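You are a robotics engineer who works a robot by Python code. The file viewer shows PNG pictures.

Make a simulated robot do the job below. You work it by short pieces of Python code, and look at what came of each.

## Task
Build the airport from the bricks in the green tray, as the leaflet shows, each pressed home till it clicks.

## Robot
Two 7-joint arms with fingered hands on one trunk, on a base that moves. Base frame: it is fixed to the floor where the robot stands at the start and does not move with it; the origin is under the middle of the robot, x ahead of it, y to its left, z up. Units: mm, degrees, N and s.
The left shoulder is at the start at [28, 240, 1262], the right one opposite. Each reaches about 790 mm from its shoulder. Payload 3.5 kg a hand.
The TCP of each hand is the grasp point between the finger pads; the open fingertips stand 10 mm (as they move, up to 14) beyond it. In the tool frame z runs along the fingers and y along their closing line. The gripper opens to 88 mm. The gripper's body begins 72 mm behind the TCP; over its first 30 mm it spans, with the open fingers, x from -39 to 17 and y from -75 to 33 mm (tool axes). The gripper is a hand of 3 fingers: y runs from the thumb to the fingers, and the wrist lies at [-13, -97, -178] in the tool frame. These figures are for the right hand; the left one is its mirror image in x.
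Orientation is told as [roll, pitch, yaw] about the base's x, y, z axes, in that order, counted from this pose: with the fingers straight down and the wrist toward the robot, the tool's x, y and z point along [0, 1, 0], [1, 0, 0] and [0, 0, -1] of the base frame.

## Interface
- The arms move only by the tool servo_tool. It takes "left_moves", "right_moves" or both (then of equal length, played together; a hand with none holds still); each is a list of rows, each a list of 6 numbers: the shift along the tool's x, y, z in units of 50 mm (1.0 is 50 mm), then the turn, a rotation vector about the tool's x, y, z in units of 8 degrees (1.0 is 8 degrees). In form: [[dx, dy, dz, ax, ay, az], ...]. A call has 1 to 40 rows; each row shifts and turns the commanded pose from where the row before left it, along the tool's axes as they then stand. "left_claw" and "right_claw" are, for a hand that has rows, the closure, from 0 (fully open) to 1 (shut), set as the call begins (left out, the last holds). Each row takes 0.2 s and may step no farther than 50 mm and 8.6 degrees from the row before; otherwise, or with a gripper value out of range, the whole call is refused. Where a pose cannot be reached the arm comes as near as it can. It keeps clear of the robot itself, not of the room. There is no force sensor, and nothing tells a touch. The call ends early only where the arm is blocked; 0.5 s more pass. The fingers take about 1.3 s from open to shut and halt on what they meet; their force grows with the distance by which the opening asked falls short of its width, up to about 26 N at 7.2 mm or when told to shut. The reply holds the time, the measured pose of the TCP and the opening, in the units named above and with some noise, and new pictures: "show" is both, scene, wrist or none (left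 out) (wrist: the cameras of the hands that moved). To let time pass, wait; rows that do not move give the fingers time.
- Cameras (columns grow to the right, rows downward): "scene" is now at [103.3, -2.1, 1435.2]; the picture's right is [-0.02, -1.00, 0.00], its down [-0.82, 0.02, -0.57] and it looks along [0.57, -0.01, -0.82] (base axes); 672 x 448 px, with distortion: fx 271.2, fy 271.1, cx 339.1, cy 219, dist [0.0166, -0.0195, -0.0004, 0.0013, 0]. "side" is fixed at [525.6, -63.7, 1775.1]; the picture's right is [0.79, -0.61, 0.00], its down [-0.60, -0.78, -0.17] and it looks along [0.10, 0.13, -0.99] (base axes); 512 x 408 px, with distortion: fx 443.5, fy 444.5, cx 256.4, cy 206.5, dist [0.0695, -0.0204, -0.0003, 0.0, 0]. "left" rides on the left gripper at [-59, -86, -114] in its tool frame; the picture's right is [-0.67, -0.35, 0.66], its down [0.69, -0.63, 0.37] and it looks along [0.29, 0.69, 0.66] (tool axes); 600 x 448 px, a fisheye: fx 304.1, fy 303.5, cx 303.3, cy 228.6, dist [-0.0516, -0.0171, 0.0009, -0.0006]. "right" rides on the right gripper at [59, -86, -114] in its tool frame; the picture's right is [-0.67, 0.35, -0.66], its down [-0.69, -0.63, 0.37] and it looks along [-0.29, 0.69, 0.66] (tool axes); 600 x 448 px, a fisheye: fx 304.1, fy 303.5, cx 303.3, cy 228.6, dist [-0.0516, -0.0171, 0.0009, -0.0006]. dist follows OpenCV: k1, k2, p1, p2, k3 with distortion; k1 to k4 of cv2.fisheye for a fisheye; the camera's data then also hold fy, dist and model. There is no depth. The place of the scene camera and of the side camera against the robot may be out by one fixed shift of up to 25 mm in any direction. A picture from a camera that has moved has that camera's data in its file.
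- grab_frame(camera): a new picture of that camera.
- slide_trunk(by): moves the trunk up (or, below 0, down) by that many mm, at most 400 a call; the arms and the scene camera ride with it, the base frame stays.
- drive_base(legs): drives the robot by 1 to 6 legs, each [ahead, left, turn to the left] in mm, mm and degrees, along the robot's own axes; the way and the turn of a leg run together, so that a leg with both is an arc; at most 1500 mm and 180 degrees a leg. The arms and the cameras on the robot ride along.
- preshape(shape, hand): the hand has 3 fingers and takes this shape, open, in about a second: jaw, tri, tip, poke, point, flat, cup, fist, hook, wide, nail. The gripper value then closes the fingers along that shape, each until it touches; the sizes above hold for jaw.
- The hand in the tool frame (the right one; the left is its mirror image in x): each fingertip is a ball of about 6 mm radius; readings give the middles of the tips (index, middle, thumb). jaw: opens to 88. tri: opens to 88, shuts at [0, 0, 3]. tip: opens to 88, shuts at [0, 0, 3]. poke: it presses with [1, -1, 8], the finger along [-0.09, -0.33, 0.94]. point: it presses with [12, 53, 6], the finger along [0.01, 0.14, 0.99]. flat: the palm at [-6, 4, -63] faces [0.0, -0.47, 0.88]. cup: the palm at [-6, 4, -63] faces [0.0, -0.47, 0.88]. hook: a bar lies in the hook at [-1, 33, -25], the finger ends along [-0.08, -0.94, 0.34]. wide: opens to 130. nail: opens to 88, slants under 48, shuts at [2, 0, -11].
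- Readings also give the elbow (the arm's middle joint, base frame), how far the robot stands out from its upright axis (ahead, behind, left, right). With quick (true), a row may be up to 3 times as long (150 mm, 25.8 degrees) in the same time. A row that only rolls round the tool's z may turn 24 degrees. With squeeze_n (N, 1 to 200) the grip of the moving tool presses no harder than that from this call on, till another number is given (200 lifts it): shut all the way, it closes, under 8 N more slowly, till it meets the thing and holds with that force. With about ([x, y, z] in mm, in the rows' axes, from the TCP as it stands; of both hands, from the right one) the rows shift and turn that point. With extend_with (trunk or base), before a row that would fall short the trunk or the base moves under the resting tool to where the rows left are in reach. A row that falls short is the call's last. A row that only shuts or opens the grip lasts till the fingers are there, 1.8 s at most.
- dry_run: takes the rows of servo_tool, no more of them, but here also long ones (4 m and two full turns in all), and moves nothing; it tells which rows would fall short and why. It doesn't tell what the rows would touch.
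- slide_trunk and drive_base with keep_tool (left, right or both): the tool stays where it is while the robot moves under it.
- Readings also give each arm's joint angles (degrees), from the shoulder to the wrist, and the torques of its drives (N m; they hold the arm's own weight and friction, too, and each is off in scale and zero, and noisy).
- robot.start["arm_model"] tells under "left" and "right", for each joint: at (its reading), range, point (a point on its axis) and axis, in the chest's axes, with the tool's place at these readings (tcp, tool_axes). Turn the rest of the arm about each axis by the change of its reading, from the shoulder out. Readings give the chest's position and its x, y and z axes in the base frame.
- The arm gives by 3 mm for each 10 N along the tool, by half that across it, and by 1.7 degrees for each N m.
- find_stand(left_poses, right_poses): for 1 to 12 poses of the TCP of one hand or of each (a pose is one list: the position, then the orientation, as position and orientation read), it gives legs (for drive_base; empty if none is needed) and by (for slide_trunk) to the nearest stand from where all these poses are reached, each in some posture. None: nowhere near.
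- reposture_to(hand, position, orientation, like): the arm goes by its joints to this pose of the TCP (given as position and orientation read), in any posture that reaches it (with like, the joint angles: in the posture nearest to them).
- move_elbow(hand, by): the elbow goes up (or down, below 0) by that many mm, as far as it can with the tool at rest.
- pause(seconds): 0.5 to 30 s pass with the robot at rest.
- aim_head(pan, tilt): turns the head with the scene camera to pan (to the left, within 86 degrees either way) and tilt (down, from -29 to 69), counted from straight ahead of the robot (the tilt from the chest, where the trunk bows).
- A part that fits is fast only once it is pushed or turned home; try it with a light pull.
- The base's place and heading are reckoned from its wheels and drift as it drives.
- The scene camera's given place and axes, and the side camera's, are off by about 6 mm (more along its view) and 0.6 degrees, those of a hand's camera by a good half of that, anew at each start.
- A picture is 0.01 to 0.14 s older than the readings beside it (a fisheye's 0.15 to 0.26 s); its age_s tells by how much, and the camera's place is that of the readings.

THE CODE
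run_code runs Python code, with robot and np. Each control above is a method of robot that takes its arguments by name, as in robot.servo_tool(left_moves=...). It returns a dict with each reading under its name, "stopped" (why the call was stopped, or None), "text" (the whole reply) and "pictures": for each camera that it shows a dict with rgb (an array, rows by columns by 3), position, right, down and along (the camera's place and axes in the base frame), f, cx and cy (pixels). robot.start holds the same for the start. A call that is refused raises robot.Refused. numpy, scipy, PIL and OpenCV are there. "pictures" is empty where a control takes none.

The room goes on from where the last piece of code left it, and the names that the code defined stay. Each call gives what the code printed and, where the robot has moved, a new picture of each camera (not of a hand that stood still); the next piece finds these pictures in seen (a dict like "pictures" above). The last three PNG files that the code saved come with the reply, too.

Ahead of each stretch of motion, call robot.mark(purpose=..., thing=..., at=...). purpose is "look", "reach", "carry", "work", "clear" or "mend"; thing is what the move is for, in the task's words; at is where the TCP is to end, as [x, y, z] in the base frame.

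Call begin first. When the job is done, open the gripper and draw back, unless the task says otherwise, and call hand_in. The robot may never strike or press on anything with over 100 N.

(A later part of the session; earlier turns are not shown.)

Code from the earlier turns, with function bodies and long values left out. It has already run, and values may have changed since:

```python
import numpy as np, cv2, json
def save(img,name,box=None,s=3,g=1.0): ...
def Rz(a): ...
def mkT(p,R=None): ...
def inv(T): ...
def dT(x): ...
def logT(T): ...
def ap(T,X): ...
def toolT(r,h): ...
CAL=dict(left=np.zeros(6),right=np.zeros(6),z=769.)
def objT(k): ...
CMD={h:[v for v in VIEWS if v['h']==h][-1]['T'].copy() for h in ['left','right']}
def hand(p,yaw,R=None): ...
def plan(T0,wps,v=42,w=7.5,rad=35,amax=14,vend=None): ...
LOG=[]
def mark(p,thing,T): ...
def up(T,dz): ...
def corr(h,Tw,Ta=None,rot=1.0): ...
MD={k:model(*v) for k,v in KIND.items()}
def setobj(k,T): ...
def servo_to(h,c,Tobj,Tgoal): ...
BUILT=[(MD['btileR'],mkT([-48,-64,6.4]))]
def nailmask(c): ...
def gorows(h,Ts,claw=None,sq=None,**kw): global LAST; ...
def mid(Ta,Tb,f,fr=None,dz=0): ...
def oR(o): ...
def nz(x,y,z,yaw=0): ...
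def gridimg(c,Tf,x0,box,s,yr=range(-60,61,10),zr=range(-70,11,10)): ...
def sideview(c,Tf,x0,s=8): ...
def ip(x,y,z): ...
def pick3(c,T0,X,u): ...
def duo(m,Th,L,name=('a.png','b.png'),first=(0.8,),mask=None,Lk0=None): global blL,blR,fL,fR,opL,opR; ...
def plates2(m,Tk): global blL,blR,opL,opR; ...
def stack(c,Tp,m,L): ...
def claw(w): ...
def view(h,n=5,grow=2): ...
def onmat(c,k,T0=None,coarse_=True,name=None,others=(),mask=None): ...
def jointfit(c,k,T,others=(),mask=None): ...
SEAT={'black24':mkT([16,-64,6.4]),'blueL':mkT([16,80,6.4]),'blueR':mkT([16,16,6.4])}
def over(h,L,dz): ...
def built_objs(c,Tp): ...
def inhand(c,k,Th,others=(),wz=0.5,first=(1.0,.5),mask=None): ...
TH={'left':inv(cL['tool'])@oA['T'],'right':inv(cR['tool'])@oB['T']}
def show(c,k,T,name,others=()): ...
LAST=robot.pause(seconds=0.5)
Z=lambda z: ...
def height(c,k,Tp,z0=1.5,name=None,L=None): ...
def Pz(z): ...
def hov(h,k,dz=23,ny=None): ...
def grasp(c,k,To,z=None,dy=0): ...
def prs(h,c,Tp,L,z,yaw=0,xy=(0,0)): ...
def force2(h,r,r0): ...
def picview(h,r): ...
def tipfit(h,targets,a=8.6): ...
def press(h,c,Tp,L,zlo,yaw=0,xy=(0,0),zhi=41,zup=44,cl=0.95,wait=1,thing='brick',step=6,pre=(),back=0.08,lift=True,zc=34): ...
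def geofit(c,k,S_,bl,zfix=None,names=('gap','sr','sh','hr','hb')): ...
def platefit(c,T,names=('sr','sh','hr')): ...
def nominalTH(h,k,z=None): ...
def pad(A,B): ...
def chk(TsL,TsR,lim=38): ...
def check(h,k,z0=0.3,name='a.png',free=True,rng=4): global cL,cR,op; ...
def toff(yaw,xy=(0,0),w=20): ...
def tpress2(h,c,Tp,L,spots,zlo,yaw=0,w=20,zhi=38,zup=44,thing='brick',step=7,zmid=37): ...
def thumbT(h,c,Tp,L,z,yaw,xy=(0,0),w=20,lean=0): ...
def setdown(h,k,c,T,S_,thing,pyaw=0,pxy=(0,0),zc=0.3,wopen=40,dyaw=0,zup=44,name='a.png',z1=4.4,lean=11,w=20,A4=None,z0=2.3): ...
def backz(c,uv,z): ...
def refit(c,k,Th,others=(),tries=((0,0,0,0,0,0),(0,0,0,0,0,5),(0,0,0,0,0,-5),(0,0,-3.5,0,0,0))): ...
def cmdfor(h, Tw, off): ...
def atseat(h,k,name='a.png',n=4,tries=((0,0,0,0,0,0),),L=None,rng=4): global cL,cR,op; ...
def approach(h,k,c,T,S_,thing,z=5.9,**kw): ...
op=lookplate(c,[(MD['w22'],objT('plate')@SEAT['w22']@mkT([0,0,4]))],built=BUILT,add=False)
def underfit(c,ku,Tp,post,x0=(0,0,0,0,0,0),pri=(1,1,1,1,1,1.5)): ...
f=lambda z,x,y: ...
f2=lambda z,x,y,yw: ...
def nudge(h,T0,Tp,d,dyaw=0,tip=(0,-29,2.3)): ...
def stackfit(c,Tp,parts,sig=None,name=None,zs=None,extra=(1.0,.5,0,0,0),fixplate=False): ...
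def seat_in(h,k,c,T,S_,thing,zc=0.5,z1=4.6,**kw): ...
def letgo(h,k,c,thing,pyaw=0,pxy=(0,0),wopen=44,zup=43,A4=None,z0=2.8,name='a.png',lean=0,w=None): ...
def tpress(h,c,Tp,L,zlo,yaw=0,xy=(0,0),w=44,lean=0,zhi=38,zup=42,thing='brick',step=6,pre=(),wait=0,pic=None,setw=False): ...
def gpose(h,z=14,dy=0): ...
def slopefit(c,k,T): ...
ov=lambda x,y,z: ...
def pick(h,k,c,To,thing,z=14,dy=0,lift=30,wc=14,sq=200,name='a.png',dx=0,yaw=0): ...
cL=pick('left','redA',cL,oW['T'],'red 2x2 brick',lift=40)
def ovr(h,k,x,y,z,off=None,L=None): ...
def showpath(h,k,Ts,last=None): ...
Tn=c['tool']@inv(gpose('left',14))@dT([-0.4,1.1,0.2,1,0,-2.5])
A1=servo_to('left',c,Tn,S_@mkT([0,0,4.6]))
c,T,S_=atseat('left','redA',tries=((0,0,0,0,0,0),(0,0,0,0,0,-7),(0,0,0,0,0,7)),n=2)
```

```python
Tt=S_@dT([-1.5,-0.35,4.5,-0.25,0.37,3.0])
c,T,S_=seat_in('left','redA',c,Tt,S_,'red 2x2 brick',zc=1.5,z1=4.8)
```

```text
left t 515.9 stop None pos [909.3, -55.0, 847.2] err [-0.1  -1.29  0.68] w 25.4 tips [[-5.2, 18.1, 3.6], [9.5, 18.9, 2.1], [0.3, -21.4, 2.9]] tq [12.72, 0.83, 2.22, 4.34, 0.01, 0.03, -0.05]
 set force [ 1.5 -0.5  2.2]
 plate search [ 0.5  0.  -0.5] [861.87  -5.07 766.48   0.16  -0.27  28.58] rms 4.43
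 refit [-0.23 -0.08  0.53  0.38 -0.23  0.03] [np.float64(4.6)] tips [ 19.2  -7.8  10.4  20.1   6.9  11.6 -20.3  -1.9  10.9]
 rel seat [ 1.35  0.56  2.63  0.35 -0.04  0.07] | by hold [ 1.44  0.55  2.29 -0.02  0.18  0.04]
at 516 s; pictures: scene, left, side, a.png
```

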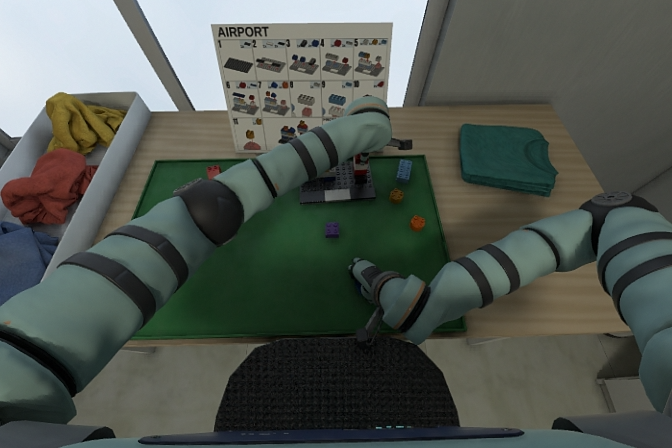

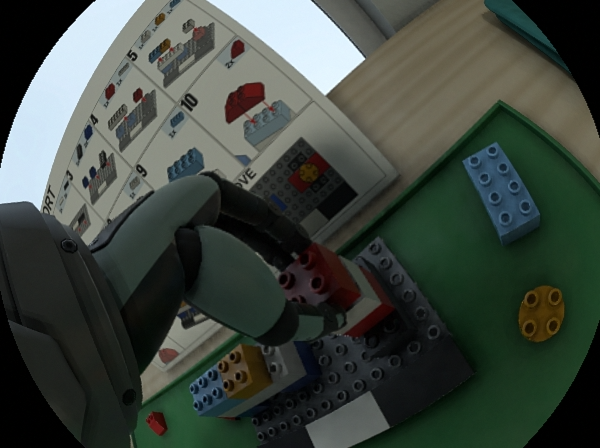

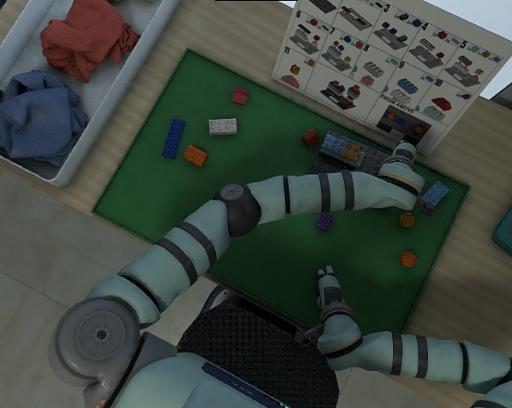

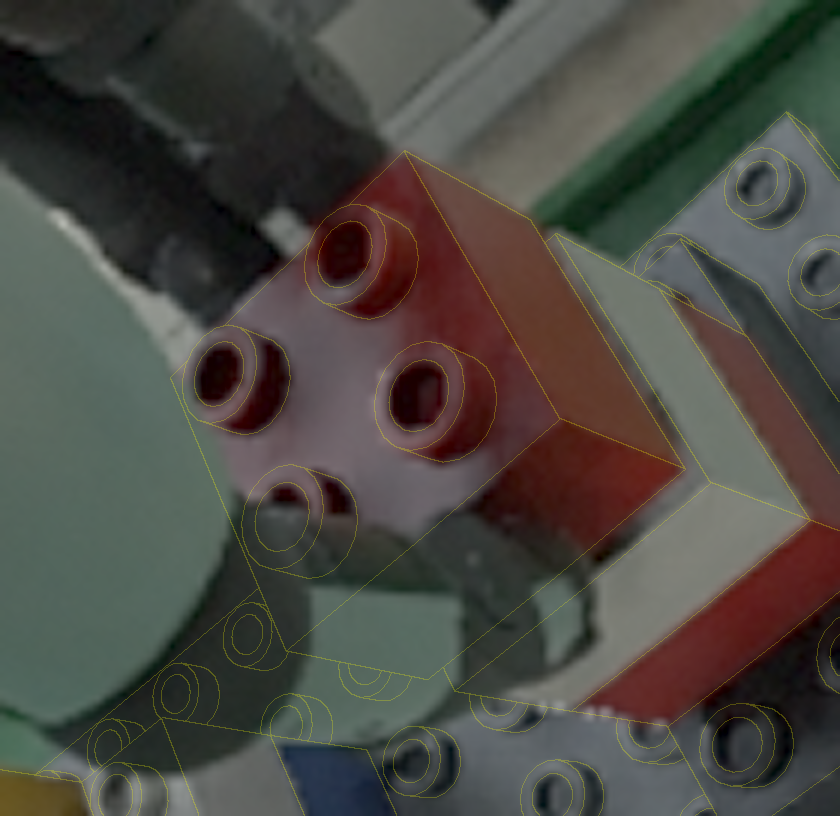

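```python
B=nudge('left',CMD['left'],op['T'],(-0.5,0,-3.0),0,(0,0,0)); rh=LAST
mark('work','red 2x2 brick',B)
r=gorows('left',[mid(CMD['left'],B,.5),B,B]); print(force2('left',r,rh)[0].round(1))
c,T,S_=atseat('left','redA',n=3)
```

```text
left t 516.6 stop None pos [908.6, -54.5, 845.2] err [-0.38 -0.56  1.68] w 26.3 tips [[-5.2, 18.1, 3.6], [9.5, 18.9, 2.1], [0.3, -21.4, 2.9]] tq [10.26, 0.17, 1.47, 2.64, 0.43, -0.03, -0.12]
[-0.2  0.1  5.4]
 plate search [ 0.5  -1.   -0.25] [862.48  -5.37 765.21   0.08  -0.16  28.48] rms 4.62
 refit [ 0.24 -0.13  0.9   0.26 -0.26 -0.02] [np.float64(4.9)] tips [ 18.8  -7.7   9.6  19.8   7.   10.8 -20.6  -1.8  10.3]
 rel seat [ 1.15  0.38  2.33  0.61 -0.5   0.13] | by hold [ 1.01  0.58  1.29  0.35 -0.23  0.15]
at 517 s; pictures: scene, side, a.png
```

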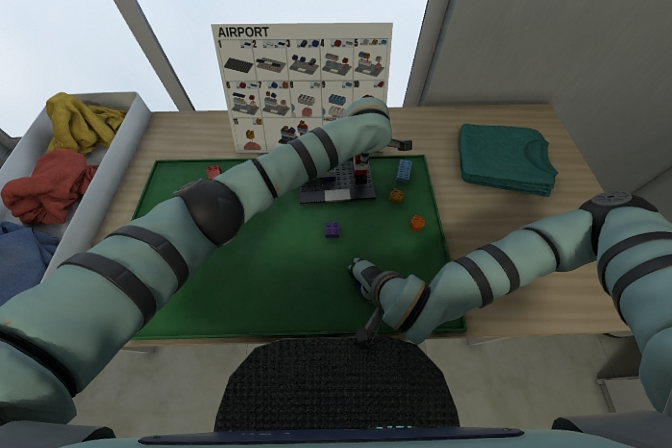

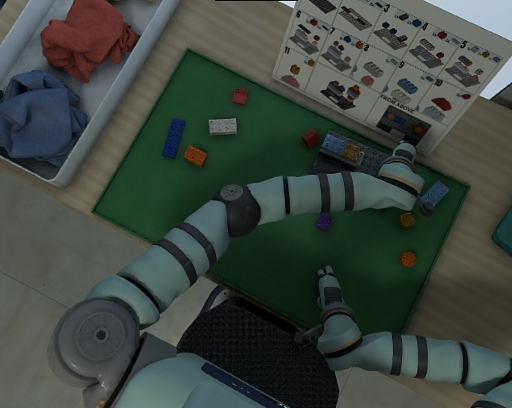

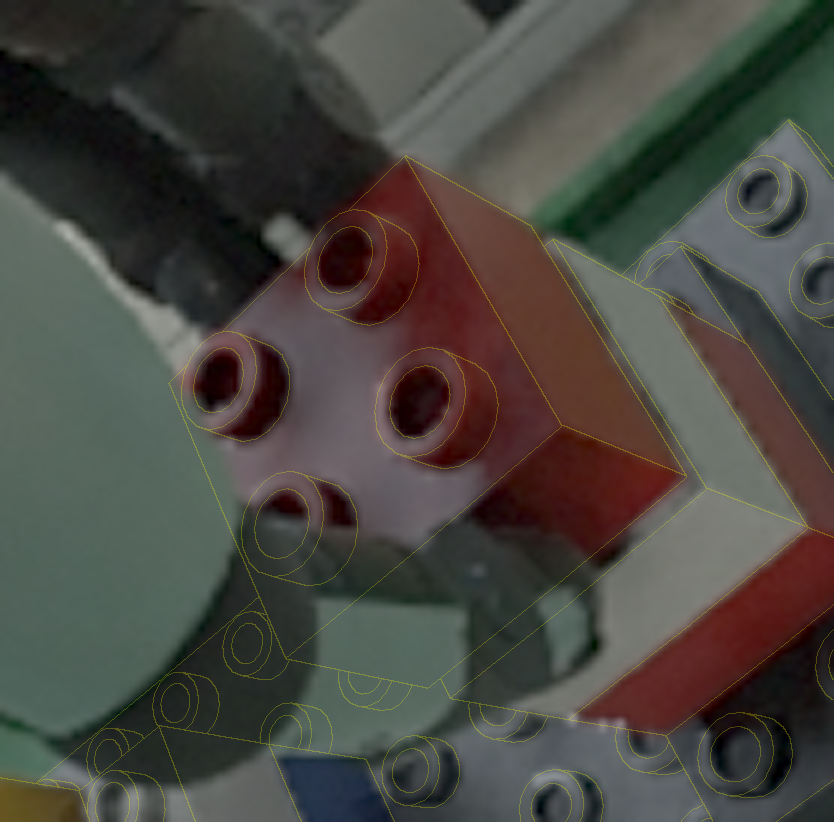

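```python
c,o=letgo('left','redA',c,'red 2x2 brick',-6,(0,0),z0=3.3)
if o['x'][2]<4.3:
    r0,r1=tpress('left',cL,op['T'],SEAT['redA'],12,-6,(0,0),thing='red 2x2 brick')
    c,o=check('left','redA',0.4,rng=6,name='b.png')
```

```text
left t 518.5 stop None pos [933.8, -43.3, 872.0] err [ 0.44 -1.32  0.72] w 43.9 tips [[-4.9, 28.2, 3.9], [9.4, 28.2, 3.0], [-0.3, -28.9, 2.3]] tq [14.35, 3.08, 2.45, 4.76, -0.36, 0.21, 0.03]
 plate search [ 1.    0.   -0.25] [862.81  -6.01 767.46  -0.08  -0.33  28.45] rms 4.01
 free fit [ 0.55 -0.08  2.88  0.62 -0.7   0.02] 4.57
 on seat [ 0.06 -0.04  3.56  1.33 -0.26  0.29] rms 4.62
left t 520.3 stop None pos [933.3, -45.9, 858.1] err [-0.03 -3.71 14.8 ] w 44.1 tips [[-4.9, 28.2, 3.9], [9.4, 28.2, 3.0], [2.2, -26.8, 1.9]] tq [-2.85, -0.84, -2.16, -5.11, 1.2, -1.19, -0.29]
left t 521.6 stop None pos [932.5, -44.6, 872.6] err [-0.83 -2.41 -0.7 ] w 44.1 tips [[-4.9, 28.2, 3.9], [9.4, 28.2, 3.0], [-0.4, -29.1, 2.2]] tq [14.82, 2.11, 2.54, 4.81, -0.34, 0.11, 0.01]
 press force [-3.  -0.7 34.6] thumb over seat [ 1.   0.2 24.9]
 plate search [ 1.   -0.5   0.25] [863.45  -6.07 765.73  -0.    -0.31  28.49] rms 3.94
 free fit [ 0.54 -0.15  0.16  0.51 -0.48  0.06] 4.59
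 on seat [ 0.06 -0.06  0.77  1.31  0.07  0.29] rms 4.76
at 522 s; pictures: scene, left, side, a.png, b.png
```

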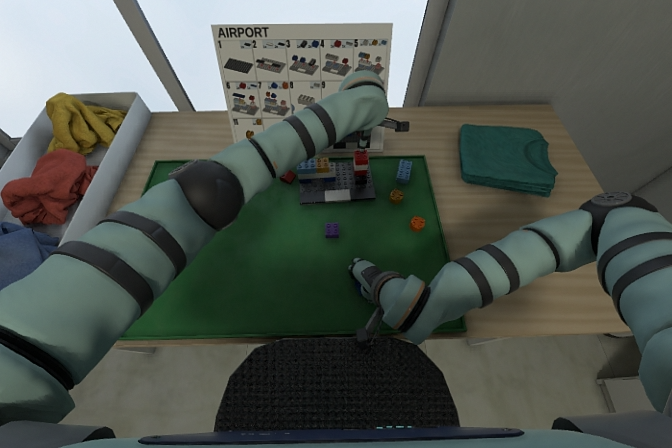

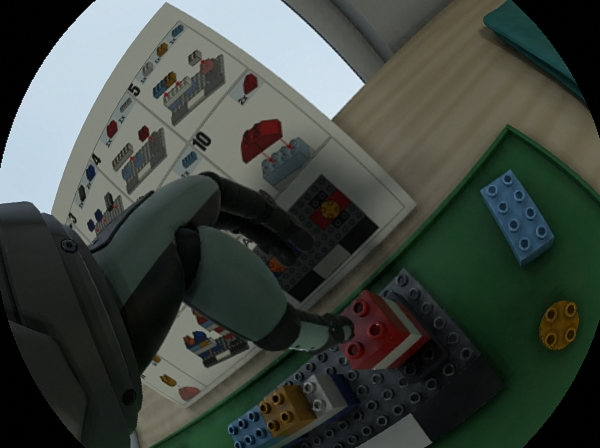

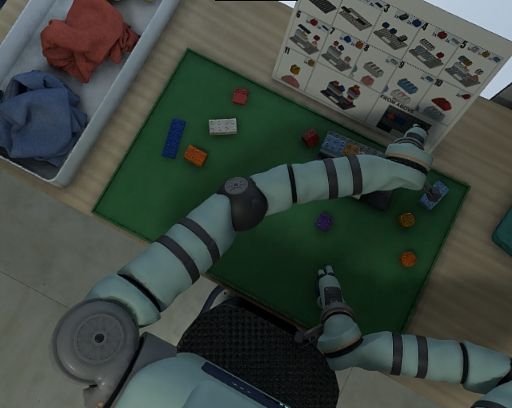

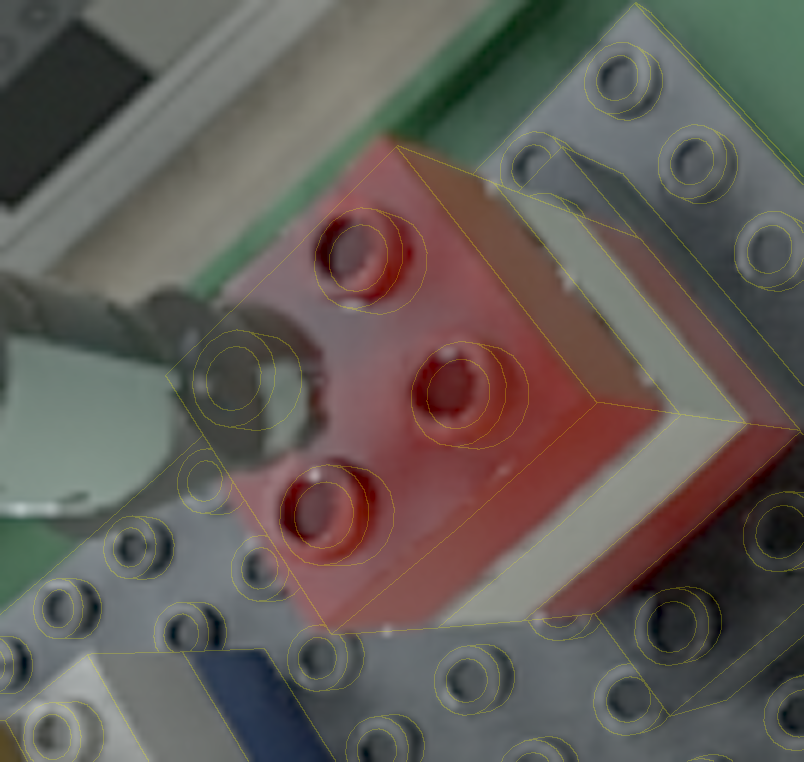

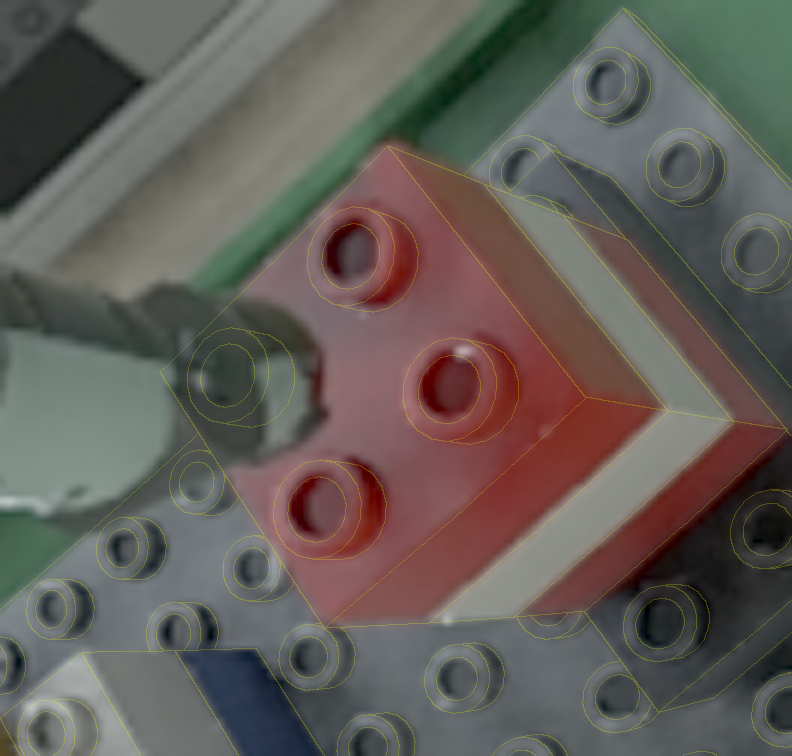

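```python
BUILT.append((MD['redA'],SEAT['redA']))
for i in list(range(5,20))+list(range(35,50))+list(range(146,158)):
    h,C,r=LOG[i]; f=np.array(r[h+'_fingertips']); Tt=toolT(r,h); tz=ap(Tt,f)[:,2]-CAL['z']
    print(i,h,round(r['time_s'],1),r[h+'_shape'],'cmdz',round(C[2,3],1),'z',round(Tt[2,3],1),'ori',np.round(r[h+'_orientation']),'w',r[h+'_width'],'idx',f[0],'th',f[2],'tipz',tz[[0,2]].round(1))
```

```text
5 right 14.7 jaw cmdz 773.3 z 778.7 ori [ -0.  -0. 108.] w 9.2 idx [4.9 5.9 4.8] th [ -0.1 -16.2   3.8] tipz [7.8 8.8]
6 right 15.8 jaw cmdz 804.7 z 808.3 ori [ -0.  -0. 108.] w 13.8 idx [ 4.1 11.4  2.9] th [  0.7 -13.3   1.9] tipz [39.3 40.3]
7 right 18.0 nail cmdz 783.6 z 786.0 ori [  0.   0. 102.] w 42.7 idx [  0.1  28.2 -11.3] th [ -0.2 -26.8 -11.4] tipz [31.2 31.3]
8 right 19.5 nail cmdz 758.5 z 762.3 ori [  0.  -0. 102.] w 41.8 idx [  0.5  26.6 -11.1] th [  0.5 -26.3 -10.8] tipz [7.4 7. ]
9 right 20.2 nail cmdz 758.5 z 761.8 ori [  0.  -0. 102.] w 31.6 idx [  1.6  20.2 -10.9] th [  1.  -21.7 -10.9] tipz [6.7 6.6]
10 right 21.9 nail cmdz 794.5 z 796.6 ori [  0.   0. 102.] w 0.0 idx [  4.4   3.4 -10.4] th [  1.4  -9.4 -12.5] tipz [41. 43.]
11 right 26.0 nail cmdz 785.6 z 788.3 ori [ 2.  5. 16.] w 0.0 idx [  4.4   3.4 -10.4] th [  2.3  -5.  -11.8] tipz [32.5 34.5]
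12 right 27.1 nail cmdz 777.6 z 780.7 ori [ 2. -1. 16.] w 0.0 idx [  4.4   3.4 -10.4] th [  2.3  -5.  -11.8] tipz [25.2 26.5]
13 right 28.1 nail cmdz 770.1 z 772.7 ori [ 2. -1. 16.] w 0.0 idx [  4.1   0.8 -12.1] th [  1.1  -5.1 -13.6] tipz [18.9 20.2]
14 right 29.2 nail cmdz 771.6 z 775.1 ori [ 2. -0. 16.] w 34.7 idx [  1.7  22.3 -11.5] th [  1.2 -23.6 -12.1] tipz [20.8 21. ]
15 right 30.5 nail cmdz 796.5 z 799.2 ori [-0. -0. 25.] w 33.9 idx [  1.7  22.3 -11.5] th [  1.7 -23.7 -11.5] tipz [44.7 44.6]
16 right 32.9 jaw cmdz 794.8 z 798.3 ori [ 0.  0. 25.] w 52.3 idx [ 4.1 29.6  3. ] th [ -0.5 -32.4   2.6] tipz [29.3 29.6]
17 right 34.2 jaw cmdz 783.3 z 788.7 ori [ 0. -0. 25.] w 19.3 idx [ 4.3 16.9  4.1] th [  0.5 -16.1   3.2] tipz [18.6 19.4]
18 right 35.8 jaw cmdz 785.3 z 789.3 ori [ 0.  0. 25.] w 29.7 idx [ 4.7 23.   3.1] th [ -0.4 -21.7   1.5] tipz [20.1 21.8]
19 right 36.7 jaw cmdz 794.8 z 795.7 ori [ 0.  0. 25.] w 35.2 idx [ 5.1 23.3  3.1] th [ -0.3 -24.8   1.5] tipz [26.6 28.1]
35 left 66.8 jaw cmdz 774.7 z 777.6 ori [ 1. -3. 14.] w 39.4 idx [-4.6 25.1  3.5] th [  0.5 -27.2   3.3] tipz [9.1 7. ]
36 left 67.8 jaw cmdz 802.3 z 803.2 ori [-0.  0. 14.] w 39.1 idx [-4.6 25.1  3.5] th [  0.5 -27.2   3.3] tipz [33.6 33.9]
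37 left 71.3 nail cmdz 760.5 z 762.7 ori [-0. -0. 16.] w 38.6 idx [ -1.1  25.  -10.7] th [  0.4 -25.7 -11. ] tipz [7.4 7.6]
38 left 71.9 nail cmdz 758.3 z 761.9 ori [-0. -0. 16.] w 39.0 idx [ -1.1  25.  -10.7] th [  0.4 -25.7 -11. ] tipz [6.6 6.7]
39 left 72.6 nail cmdz 758.3 z 761.6 ori [-0. -0. 16.] w 31.4 idx [ -1.7  20.8 -10.6] th [ -1.2 -21.1 -11.9] tipz [6.3 7.3]
40 left 74.3 nail cmdz 794.3 z 794.6 ori [-0. -0. 16.] w 24.7 idx [ -1.8  17.2 -10.7] th [ -1.  -20.8 -12.6] tipz [39.3 41.1]
41 left 78.2 nail cmdz 780.9 z 781.8 ori [ 0.  3. 24.] w 24.7 idx [ -1.5  18.2 -10.5] th [ -1.6 -20.5  -9.9] tipz [25.4 26.6]
42 left 79.4 nail cmdz 772.0 z 773.2 ori [ 2.  4. 25.] w 25.3 idx [-2.3 19.5 -9.8] th [ -1.6 -20.5  -9.9] tipz [15.6 18.3]
43 left 80.3 nail cmdz 772.1 z 774.4 ori [ 2.  4. 24.] w 25.3 idx [-2.3 19.5 -9.8] th [ -1.6 -20.5  -9.9] tipz [16.7 19.5]
44 left 81.1 nail cmdz 773.1 z 774.0 ori [ 2.  4. 24.] w 35.4 idx [ -1.6  24.4 -11.4] th [ -0.4 -24.4 -11.5] tipz [17.6 21. ]
45 left 81.8 nail cmdz 773.9 z 774.5 ori [ 2.  4. 24.] w 46.1 idx [ -1.1  29.2 -10.9] th [  0.  -30.1 -11.1] tipz [17.3 21.6]
46 left 83.0 nail cmdz 805.3 z 808.0 ori [ 0.  0. 21.] w 46.1 idx [ -1.1  29.2 -10.9] th [ -0.6 -29.6 -11.2] tipz [52.7 53.2]
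47 left 86.2 jaw cmdz 805.3 z 807.7 ori [ 0.  0. 21.] w 6.3 idx [-4.6  8.1  2.8] th [-0.4 -5.8  1.4] tipz [38.8 40.3]
48 left 88.3 jaw cmdz 771.6 z 786.5 ori [-0. -1. 21.] w 7.4 idx [-4.6  9.1  2.8] th [  0.5 -11.    3.5] tipz [17.8 16.7]
49 left 92.7 jaw cmdz 803.4 z 802.2 ori [-0.  0. 22.] w 6.6 idx [-5.3  8.8  3.7] th [-0.1 -9.9  3.3] tipz [32.4 32.9]
146 left 285.7 tip cmdz 790.0 z 790.1 ori [-0. -0. 21.] w 5.4 idx [-0.9  5.5  3. ] th [ -0.7 -10.2   2.1] tipz [21.1 21.9]
147 left 288.9 tip cmdz 802.8 z 802.7 ori [-0. -0. 21.] w 3.9 idx [-1.8  8.   4.1] th [ 0.1 -8.9  2.2] tipz [32.6 34.4]
148 left 291.7 nail cmdz 763.5 z 763.4 ori [-0.  0. 17.] w 39.7 idx [-1.3 25.2 -9.9] th [ -0.8 -27.1 -11.2] tipz [7.2 8.6]
149 left 292.5 nail cmdz 757.7 z 762.1 ori [-0. -0. 17.] w 39.9 idx [ -0.5  26.4 -11. ] th [ -1.1 -26.  -11.3] tipz [7.1 7.3]
150 left 294.0 nail cmdz 757.7 z 759.9 ori [-0.  0. 17.] w 21.0 idx [ -2.3  14.1 -11.9] th [ -0.9 -16.5 -13. ] tipz [5.8 6.8]
151 left 295.1 nail cmdz 777.7 z 776.4 ori [-0.  0. 17.] w 23.7 idx [ -1.9  17.9 -11.3] th [ -1.  -18.1 -11.7] tipz [21.6 22.1]
152 left 296.0 nail cmdz 761.5 z 760.2 ori [-0.  0. 17.] w 23.8 idx [ -1.9  17.9 -11.3] th [ -1.  -18.1 -11.7] tipz [5.4 5.9]
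153 left 297.4 nail cmdz 761.5 z 760.6 ori [-0.  0. 17.] w 43.2 idx [ -0.9  27.8 -11.2] th [ -0.2 -29.  -10.8] tipz [5.6 5.4]
154 left 298.4 nail cmdz 758.8 z 760.8 ori [-0.  0. 30.] w 40.7 idx [ -1.4  26.1 -10.7] th [ -0.4 -26.2 -11.7] tipz [5.4 6.5]
155 left 299.3 nail cmdz 758.8 z 760.3 ori [-0.  0. 30.] w 29.2 idx [ -0.8  18.8 -10.9] th [ -1.  -21.  -12.1] tipz [5.1 6.4]
156 left 300.4 nail cmdz 779.8 z 779.5 ori [-0.  0. 30.] w 23.7 idx [ -1.9  17.5 -10.8] th [ -0.9 -18.8 -11.9] tipz [24.2 25.4]
157 left 302.0 nail cmdz 777.7 z 778.4 ori [-1.  7. 24.] w 24.0 idx [ -1.9  17.5 -10.8] th [ -1.7 -19.9 -11.5] tipz [21.1 26.1]
at 522 s; pictures: none, as the robot has not moved
```

```python
HL=cmdfor('left',objT('blueplate')@hand([0,0,25],0),(0,-1,-2))
TsL=plan(CMD['left'],[mid(CMD['left'],HL,.4,dz=28),mid(CMD['left'],HL,.85,dz=18),HL])
assert chk(TsL,[CMD['right']])
mark('reach','blue 2x6 plate',HL)
LAST=robot.preshape(shape='nail',hand='left')
r=gorows('left',TsL+[HL]*2,claw=0.545,sq=5); print(r['left_joint angles'])
cL=view('left',8,1); nailmask(cL); oW=onmat(cL,'blueplate',name='a.png')
oO=onmat(cL,'or23',coarse_=False); print(logT(inv(oW['T'])@oO['T']))
print(ap(inv(oW['T'])@oO['T'],np.array([[15.6,23.6,0],[-15.6,23.6,0],[15.6,-23.6,0],[-15.6,-23.6,0]])).round(1))
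```

```text
clear [201. 189. 177. 175. 179. 189. 209. 235. 267. 295. 308. 325. 346. 367. 382. 388.]
['every row is in reach', 'left fingertips at the last pose, as now bent (base frame): [[581.0, 293.0, 785.0], [592.0, 301.0, 786.0], [550.0, 341.0, 787.0]]', 'right fingertips at the last pose, as now bent (base frame): [[641.0, -145.0, 774.0], [652.0, -154.0, 774.0], [609.0, -192.0, 775.0]]']
left minz [97. 97. 96. 96. 95. 94. 90. 83. 75. 68. 60. 52. 42. 29. 21. 18.]
right minz [1. 1. 1. 1. 1. 1. 1. 1. 1. 1. 1. 1. 1. 1. 1. 1.]
left t 526.9 stop None pos [566.2, 316.9, 788.6] err [-1.19 -1.9  -4.46] w 40.5 tips [[0.4, 26.2, -11.0], [6.5, -2.7, -38.7], [-0.5, -27.5, -10.5]] tq [7.92, 15.98, 3.77, 2.4, 0.23, 0.29, -0.01]
[26.0, 66.9, -28.9, 75.3, 132.3, -79.8, -62.7]
  blueplate moved [ 1.57 -0.7   0.04] rms 4.1 tips rel part [ 25.3   0.2  33.8  -3.6   6.1  61.5 -28.4  -0.4  33.2]
  or23 moved [-0.47 -1.42  0.03] rms 4.4 tips rel part [21.5 44.3 33.8 20.8 73.8 61.5  8.9 96.5 33.2]
[ 63.56 -30.79   0.     0.     0.    76.99]
[[ 44.1 -10.3   0. ]
 [ 37.1 -40.7   0. ]
 [ 90.1 -20.9   0. ]
 [ 83.  -51.3   0. ]]
at 527 s; pictures: scene, left, side, a.png
```

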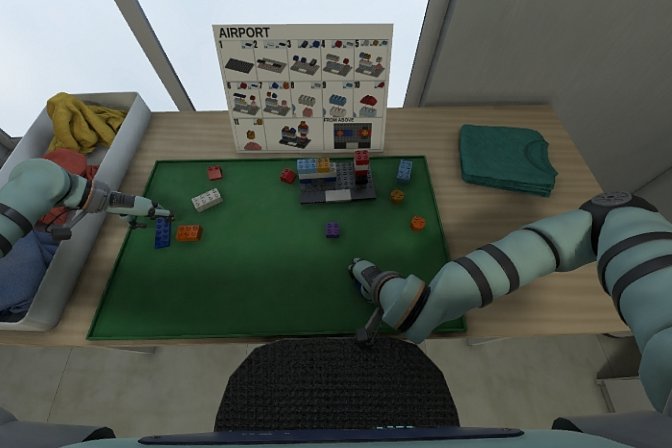

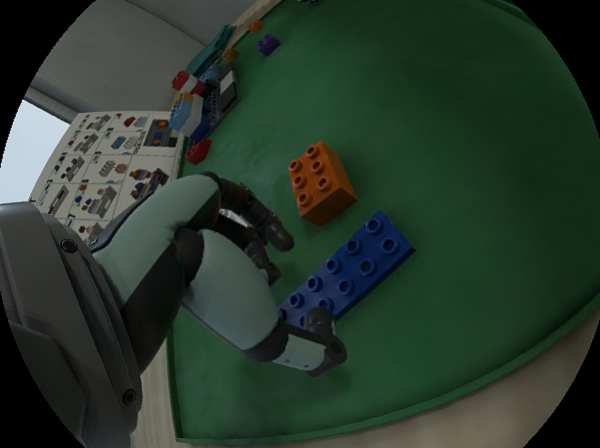

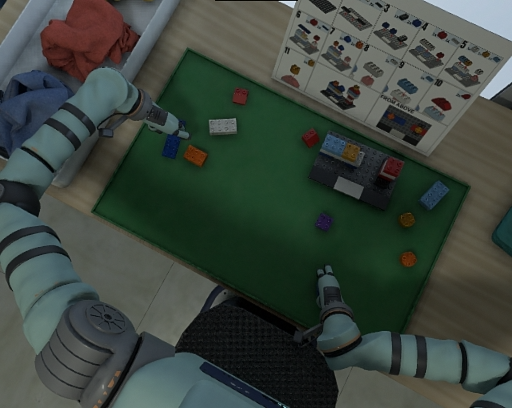

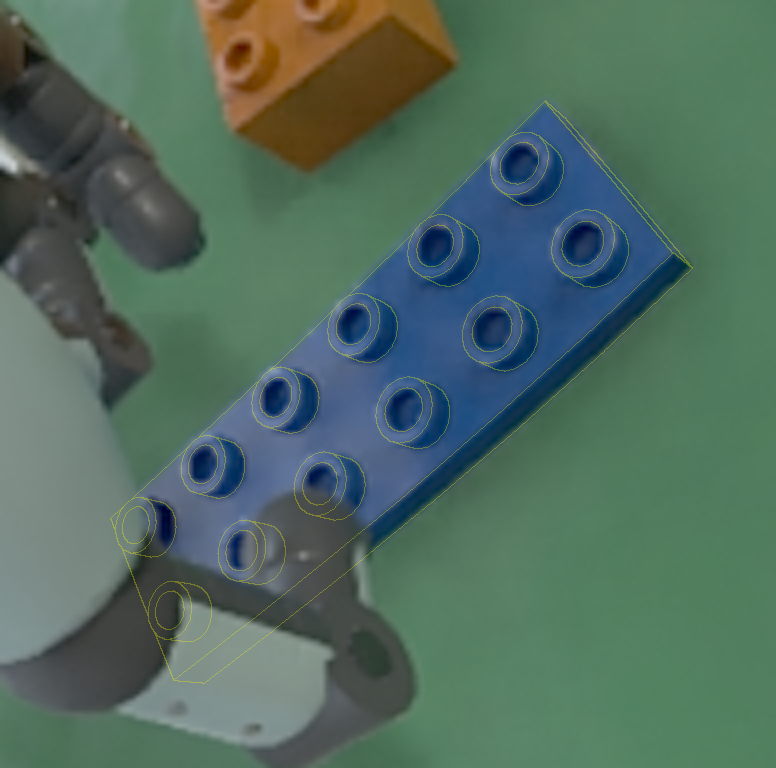

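```python
setobj('blueplate',oW['T']); rh=LAST
G=corr('left',oW['T']@hand([0.7,1.3,-7.0],0),Ta=cL['tool'])
mark('reach','blue 2x6 plate',G)
r=gorows('left',plan(CMD['left'],[up(G,18),G],rad=5,amax=9,vend=4)+[G])
print(force2('left',r,rh)[0].round(1),'tip z',(ap(toolT(r,'left'),np.array(r['left_fingertips']))[:,2]-CAL['z']).round(1))
cL=view('left',6,1); nailmask(cL); oW=onmat(cL,'blueplate',coarse_=False,name='a.png')
```

```text
left t 528.4 stop None pos [571.2, 317.7, 761.7] err [ 1.84 -0.57 -1.64] w 40.6 tips [[-1.6, 26.1, -11.3], [6.5, -2.7, -38.7], [-0.5, -27.5, -10.5]] tq [7.26, 13.83, 2.74, 2.07, -0.08, -0.01, -0.05]
[0.6 0.8 3.9] tip z [ 7.  34.3  6. ]
  blueplate moved [-1.85  0.69  0.13] rms 4.4 tips rel part [ 28.8   0.6   6.1  -0.1   8.6  33.4 -24.8   1.7   5.2]
at 528 s; pictures: scene, left, side, a.png
```

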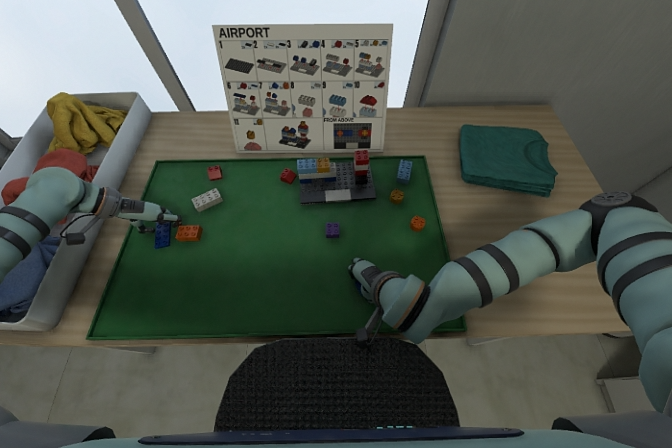

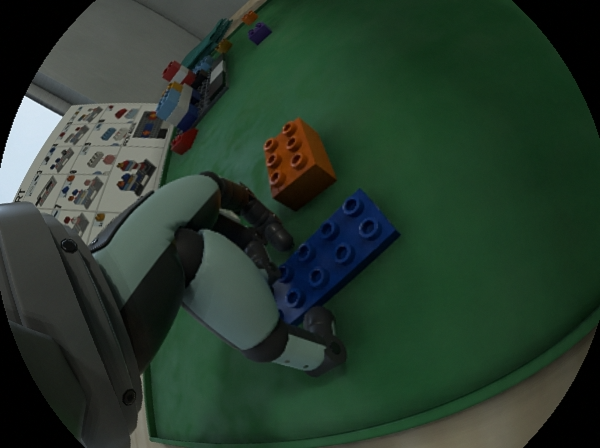

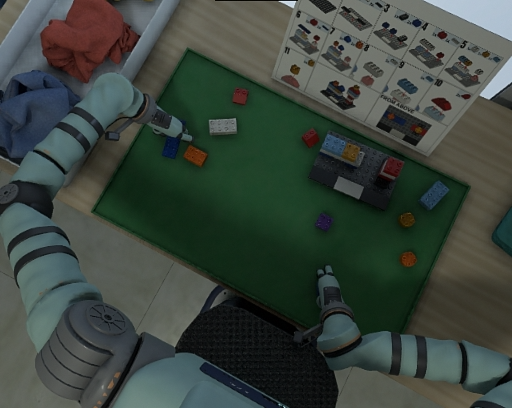

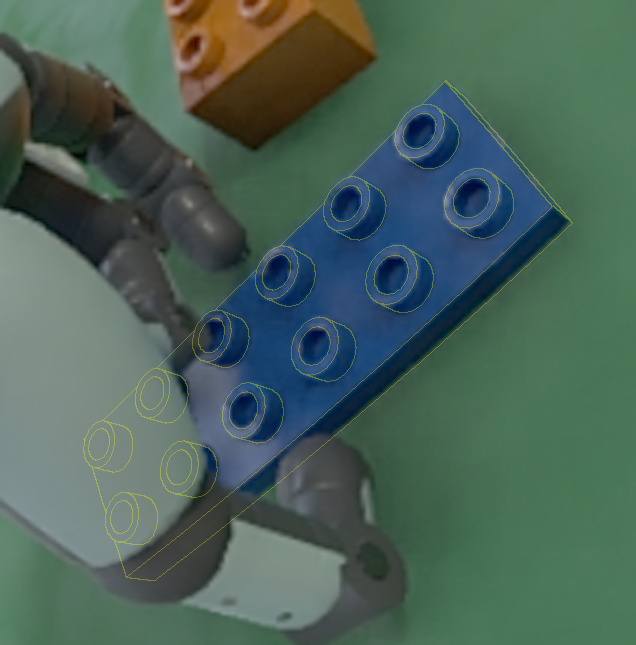

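```python
G=CMD['left']; mark('reach','blue 2x6 plate',G)
r=gorows('left',[G,G],claw=0.714,sq=5)
mark('carry','blue 2x6 plate',up(G,24))
r=gorows('left',[up(G,8),up(G,16),up(G,24),up(G,24)])
cL=view('left',3,1); nailmask(cL)
TH['left']=inv(hand([0.7,1.3,-4.5],0))
Tb_=refit(cL,'blueplate',TH['left'],tries=((0,0,0,0,0,0),(0,0,1,0,-12,0),(0,0,1,0,12,0),(0,0,3,0,0,0))); show(cL,'blueplate',Tb_,'a.png'); print(logT(Tb_))
```

```text
left t 529.3 stop None pos [571.7, 317.5, 761.5] err [ 2.34 -0.77 -1.84] w 29.9 tips [[-1.2, 20.1, -11.5], [6.5, -2.7, -38.7], [-0.9, -22.0, -10.5]] tq [7.05, 14.91, 2.69, 1.4, -0.42, -0.04, -0.06]
left t 530.6 stop None pos [569.0, 317.3, 782.2] err [-0.36 -0.97 -5.14] w 26.3 tips [[-1.5, 19.1, -9.8], [7.2, -1.5, -48.7], [-0.6, -21.6, -11.8]] tq [8.69, 14.75, 3.79, 2.16, 0.25, 0.22, -0.02]
 refit [ 1.12 -0.18  2.23  1.78 -5.22  3.31] [np.float64(9.0), np.float64(9.3), np.float64(8.9), np.float64(8.9)] tips [ 18.8  -1.    1.4   2.4  10.   41.7 -21.4   2.3   7. ]
[568.64 315.72 789.77  -0.73  -5.77 -48.4 ]
at 531 s; pictures: scene, left, side, a.png
```

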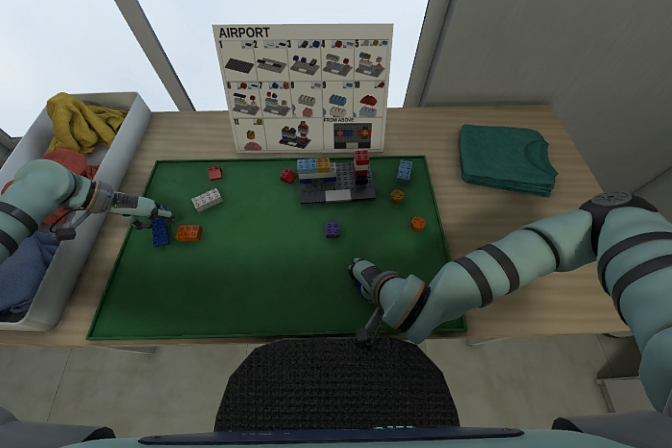

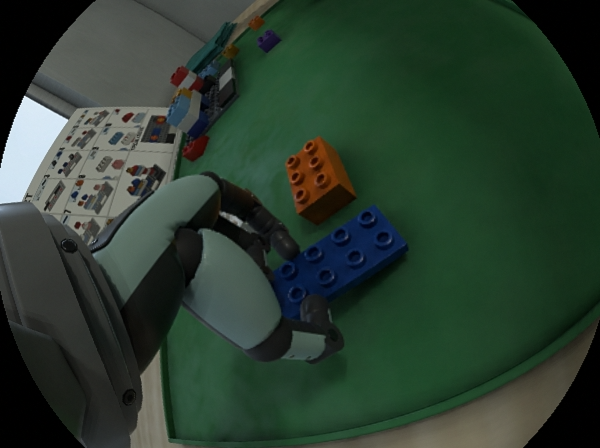

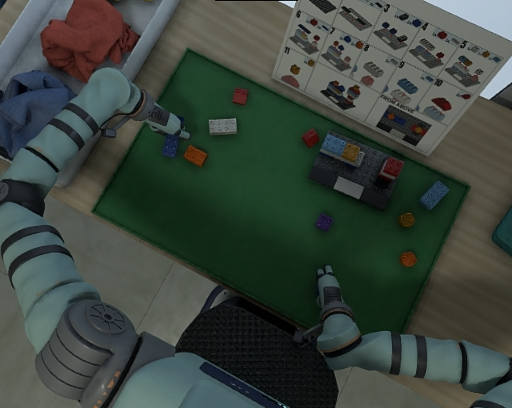

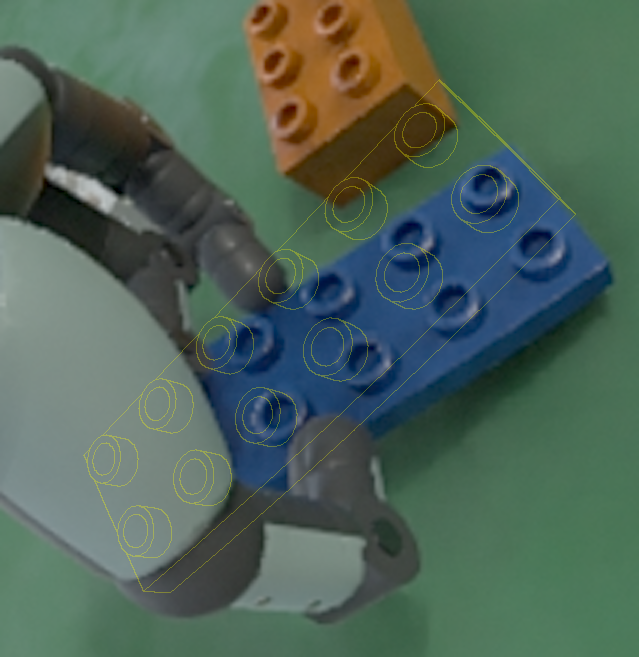

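```python
cL=view('left',3,1); nailmask(cL)
Tb_=refit(cL,'blueplate',TH['left'],tries=((0,0,0,15,0,0),(0,0,0,25,0,0),(0,0,0,0,0,-10),(0,0,0,15,0,-5),(0,0,0,15,-10,-5))); show(cL,'blueplate',Tb_,'a.png'); print(logT(Tb_))
save(cL['rgb'],'b.png',[260,190,420,350],6,0.5)
```

```text
refit [-0.11  0.73 -3.74 16.22  0.6  -0.2 ] [np.float64(7.6), np.float64(4.4), np.float64(9.2), np.float64(4.7), np.float64(4.4)] tips [ 19.8   1.7   9.1  -1.2  20.8  43.9 -20.9   2.9  10.4]
[568.61 317.25 783.8   15.34  -6.9  -51.57]
at 531 s; pictures: a.png, b.png
```

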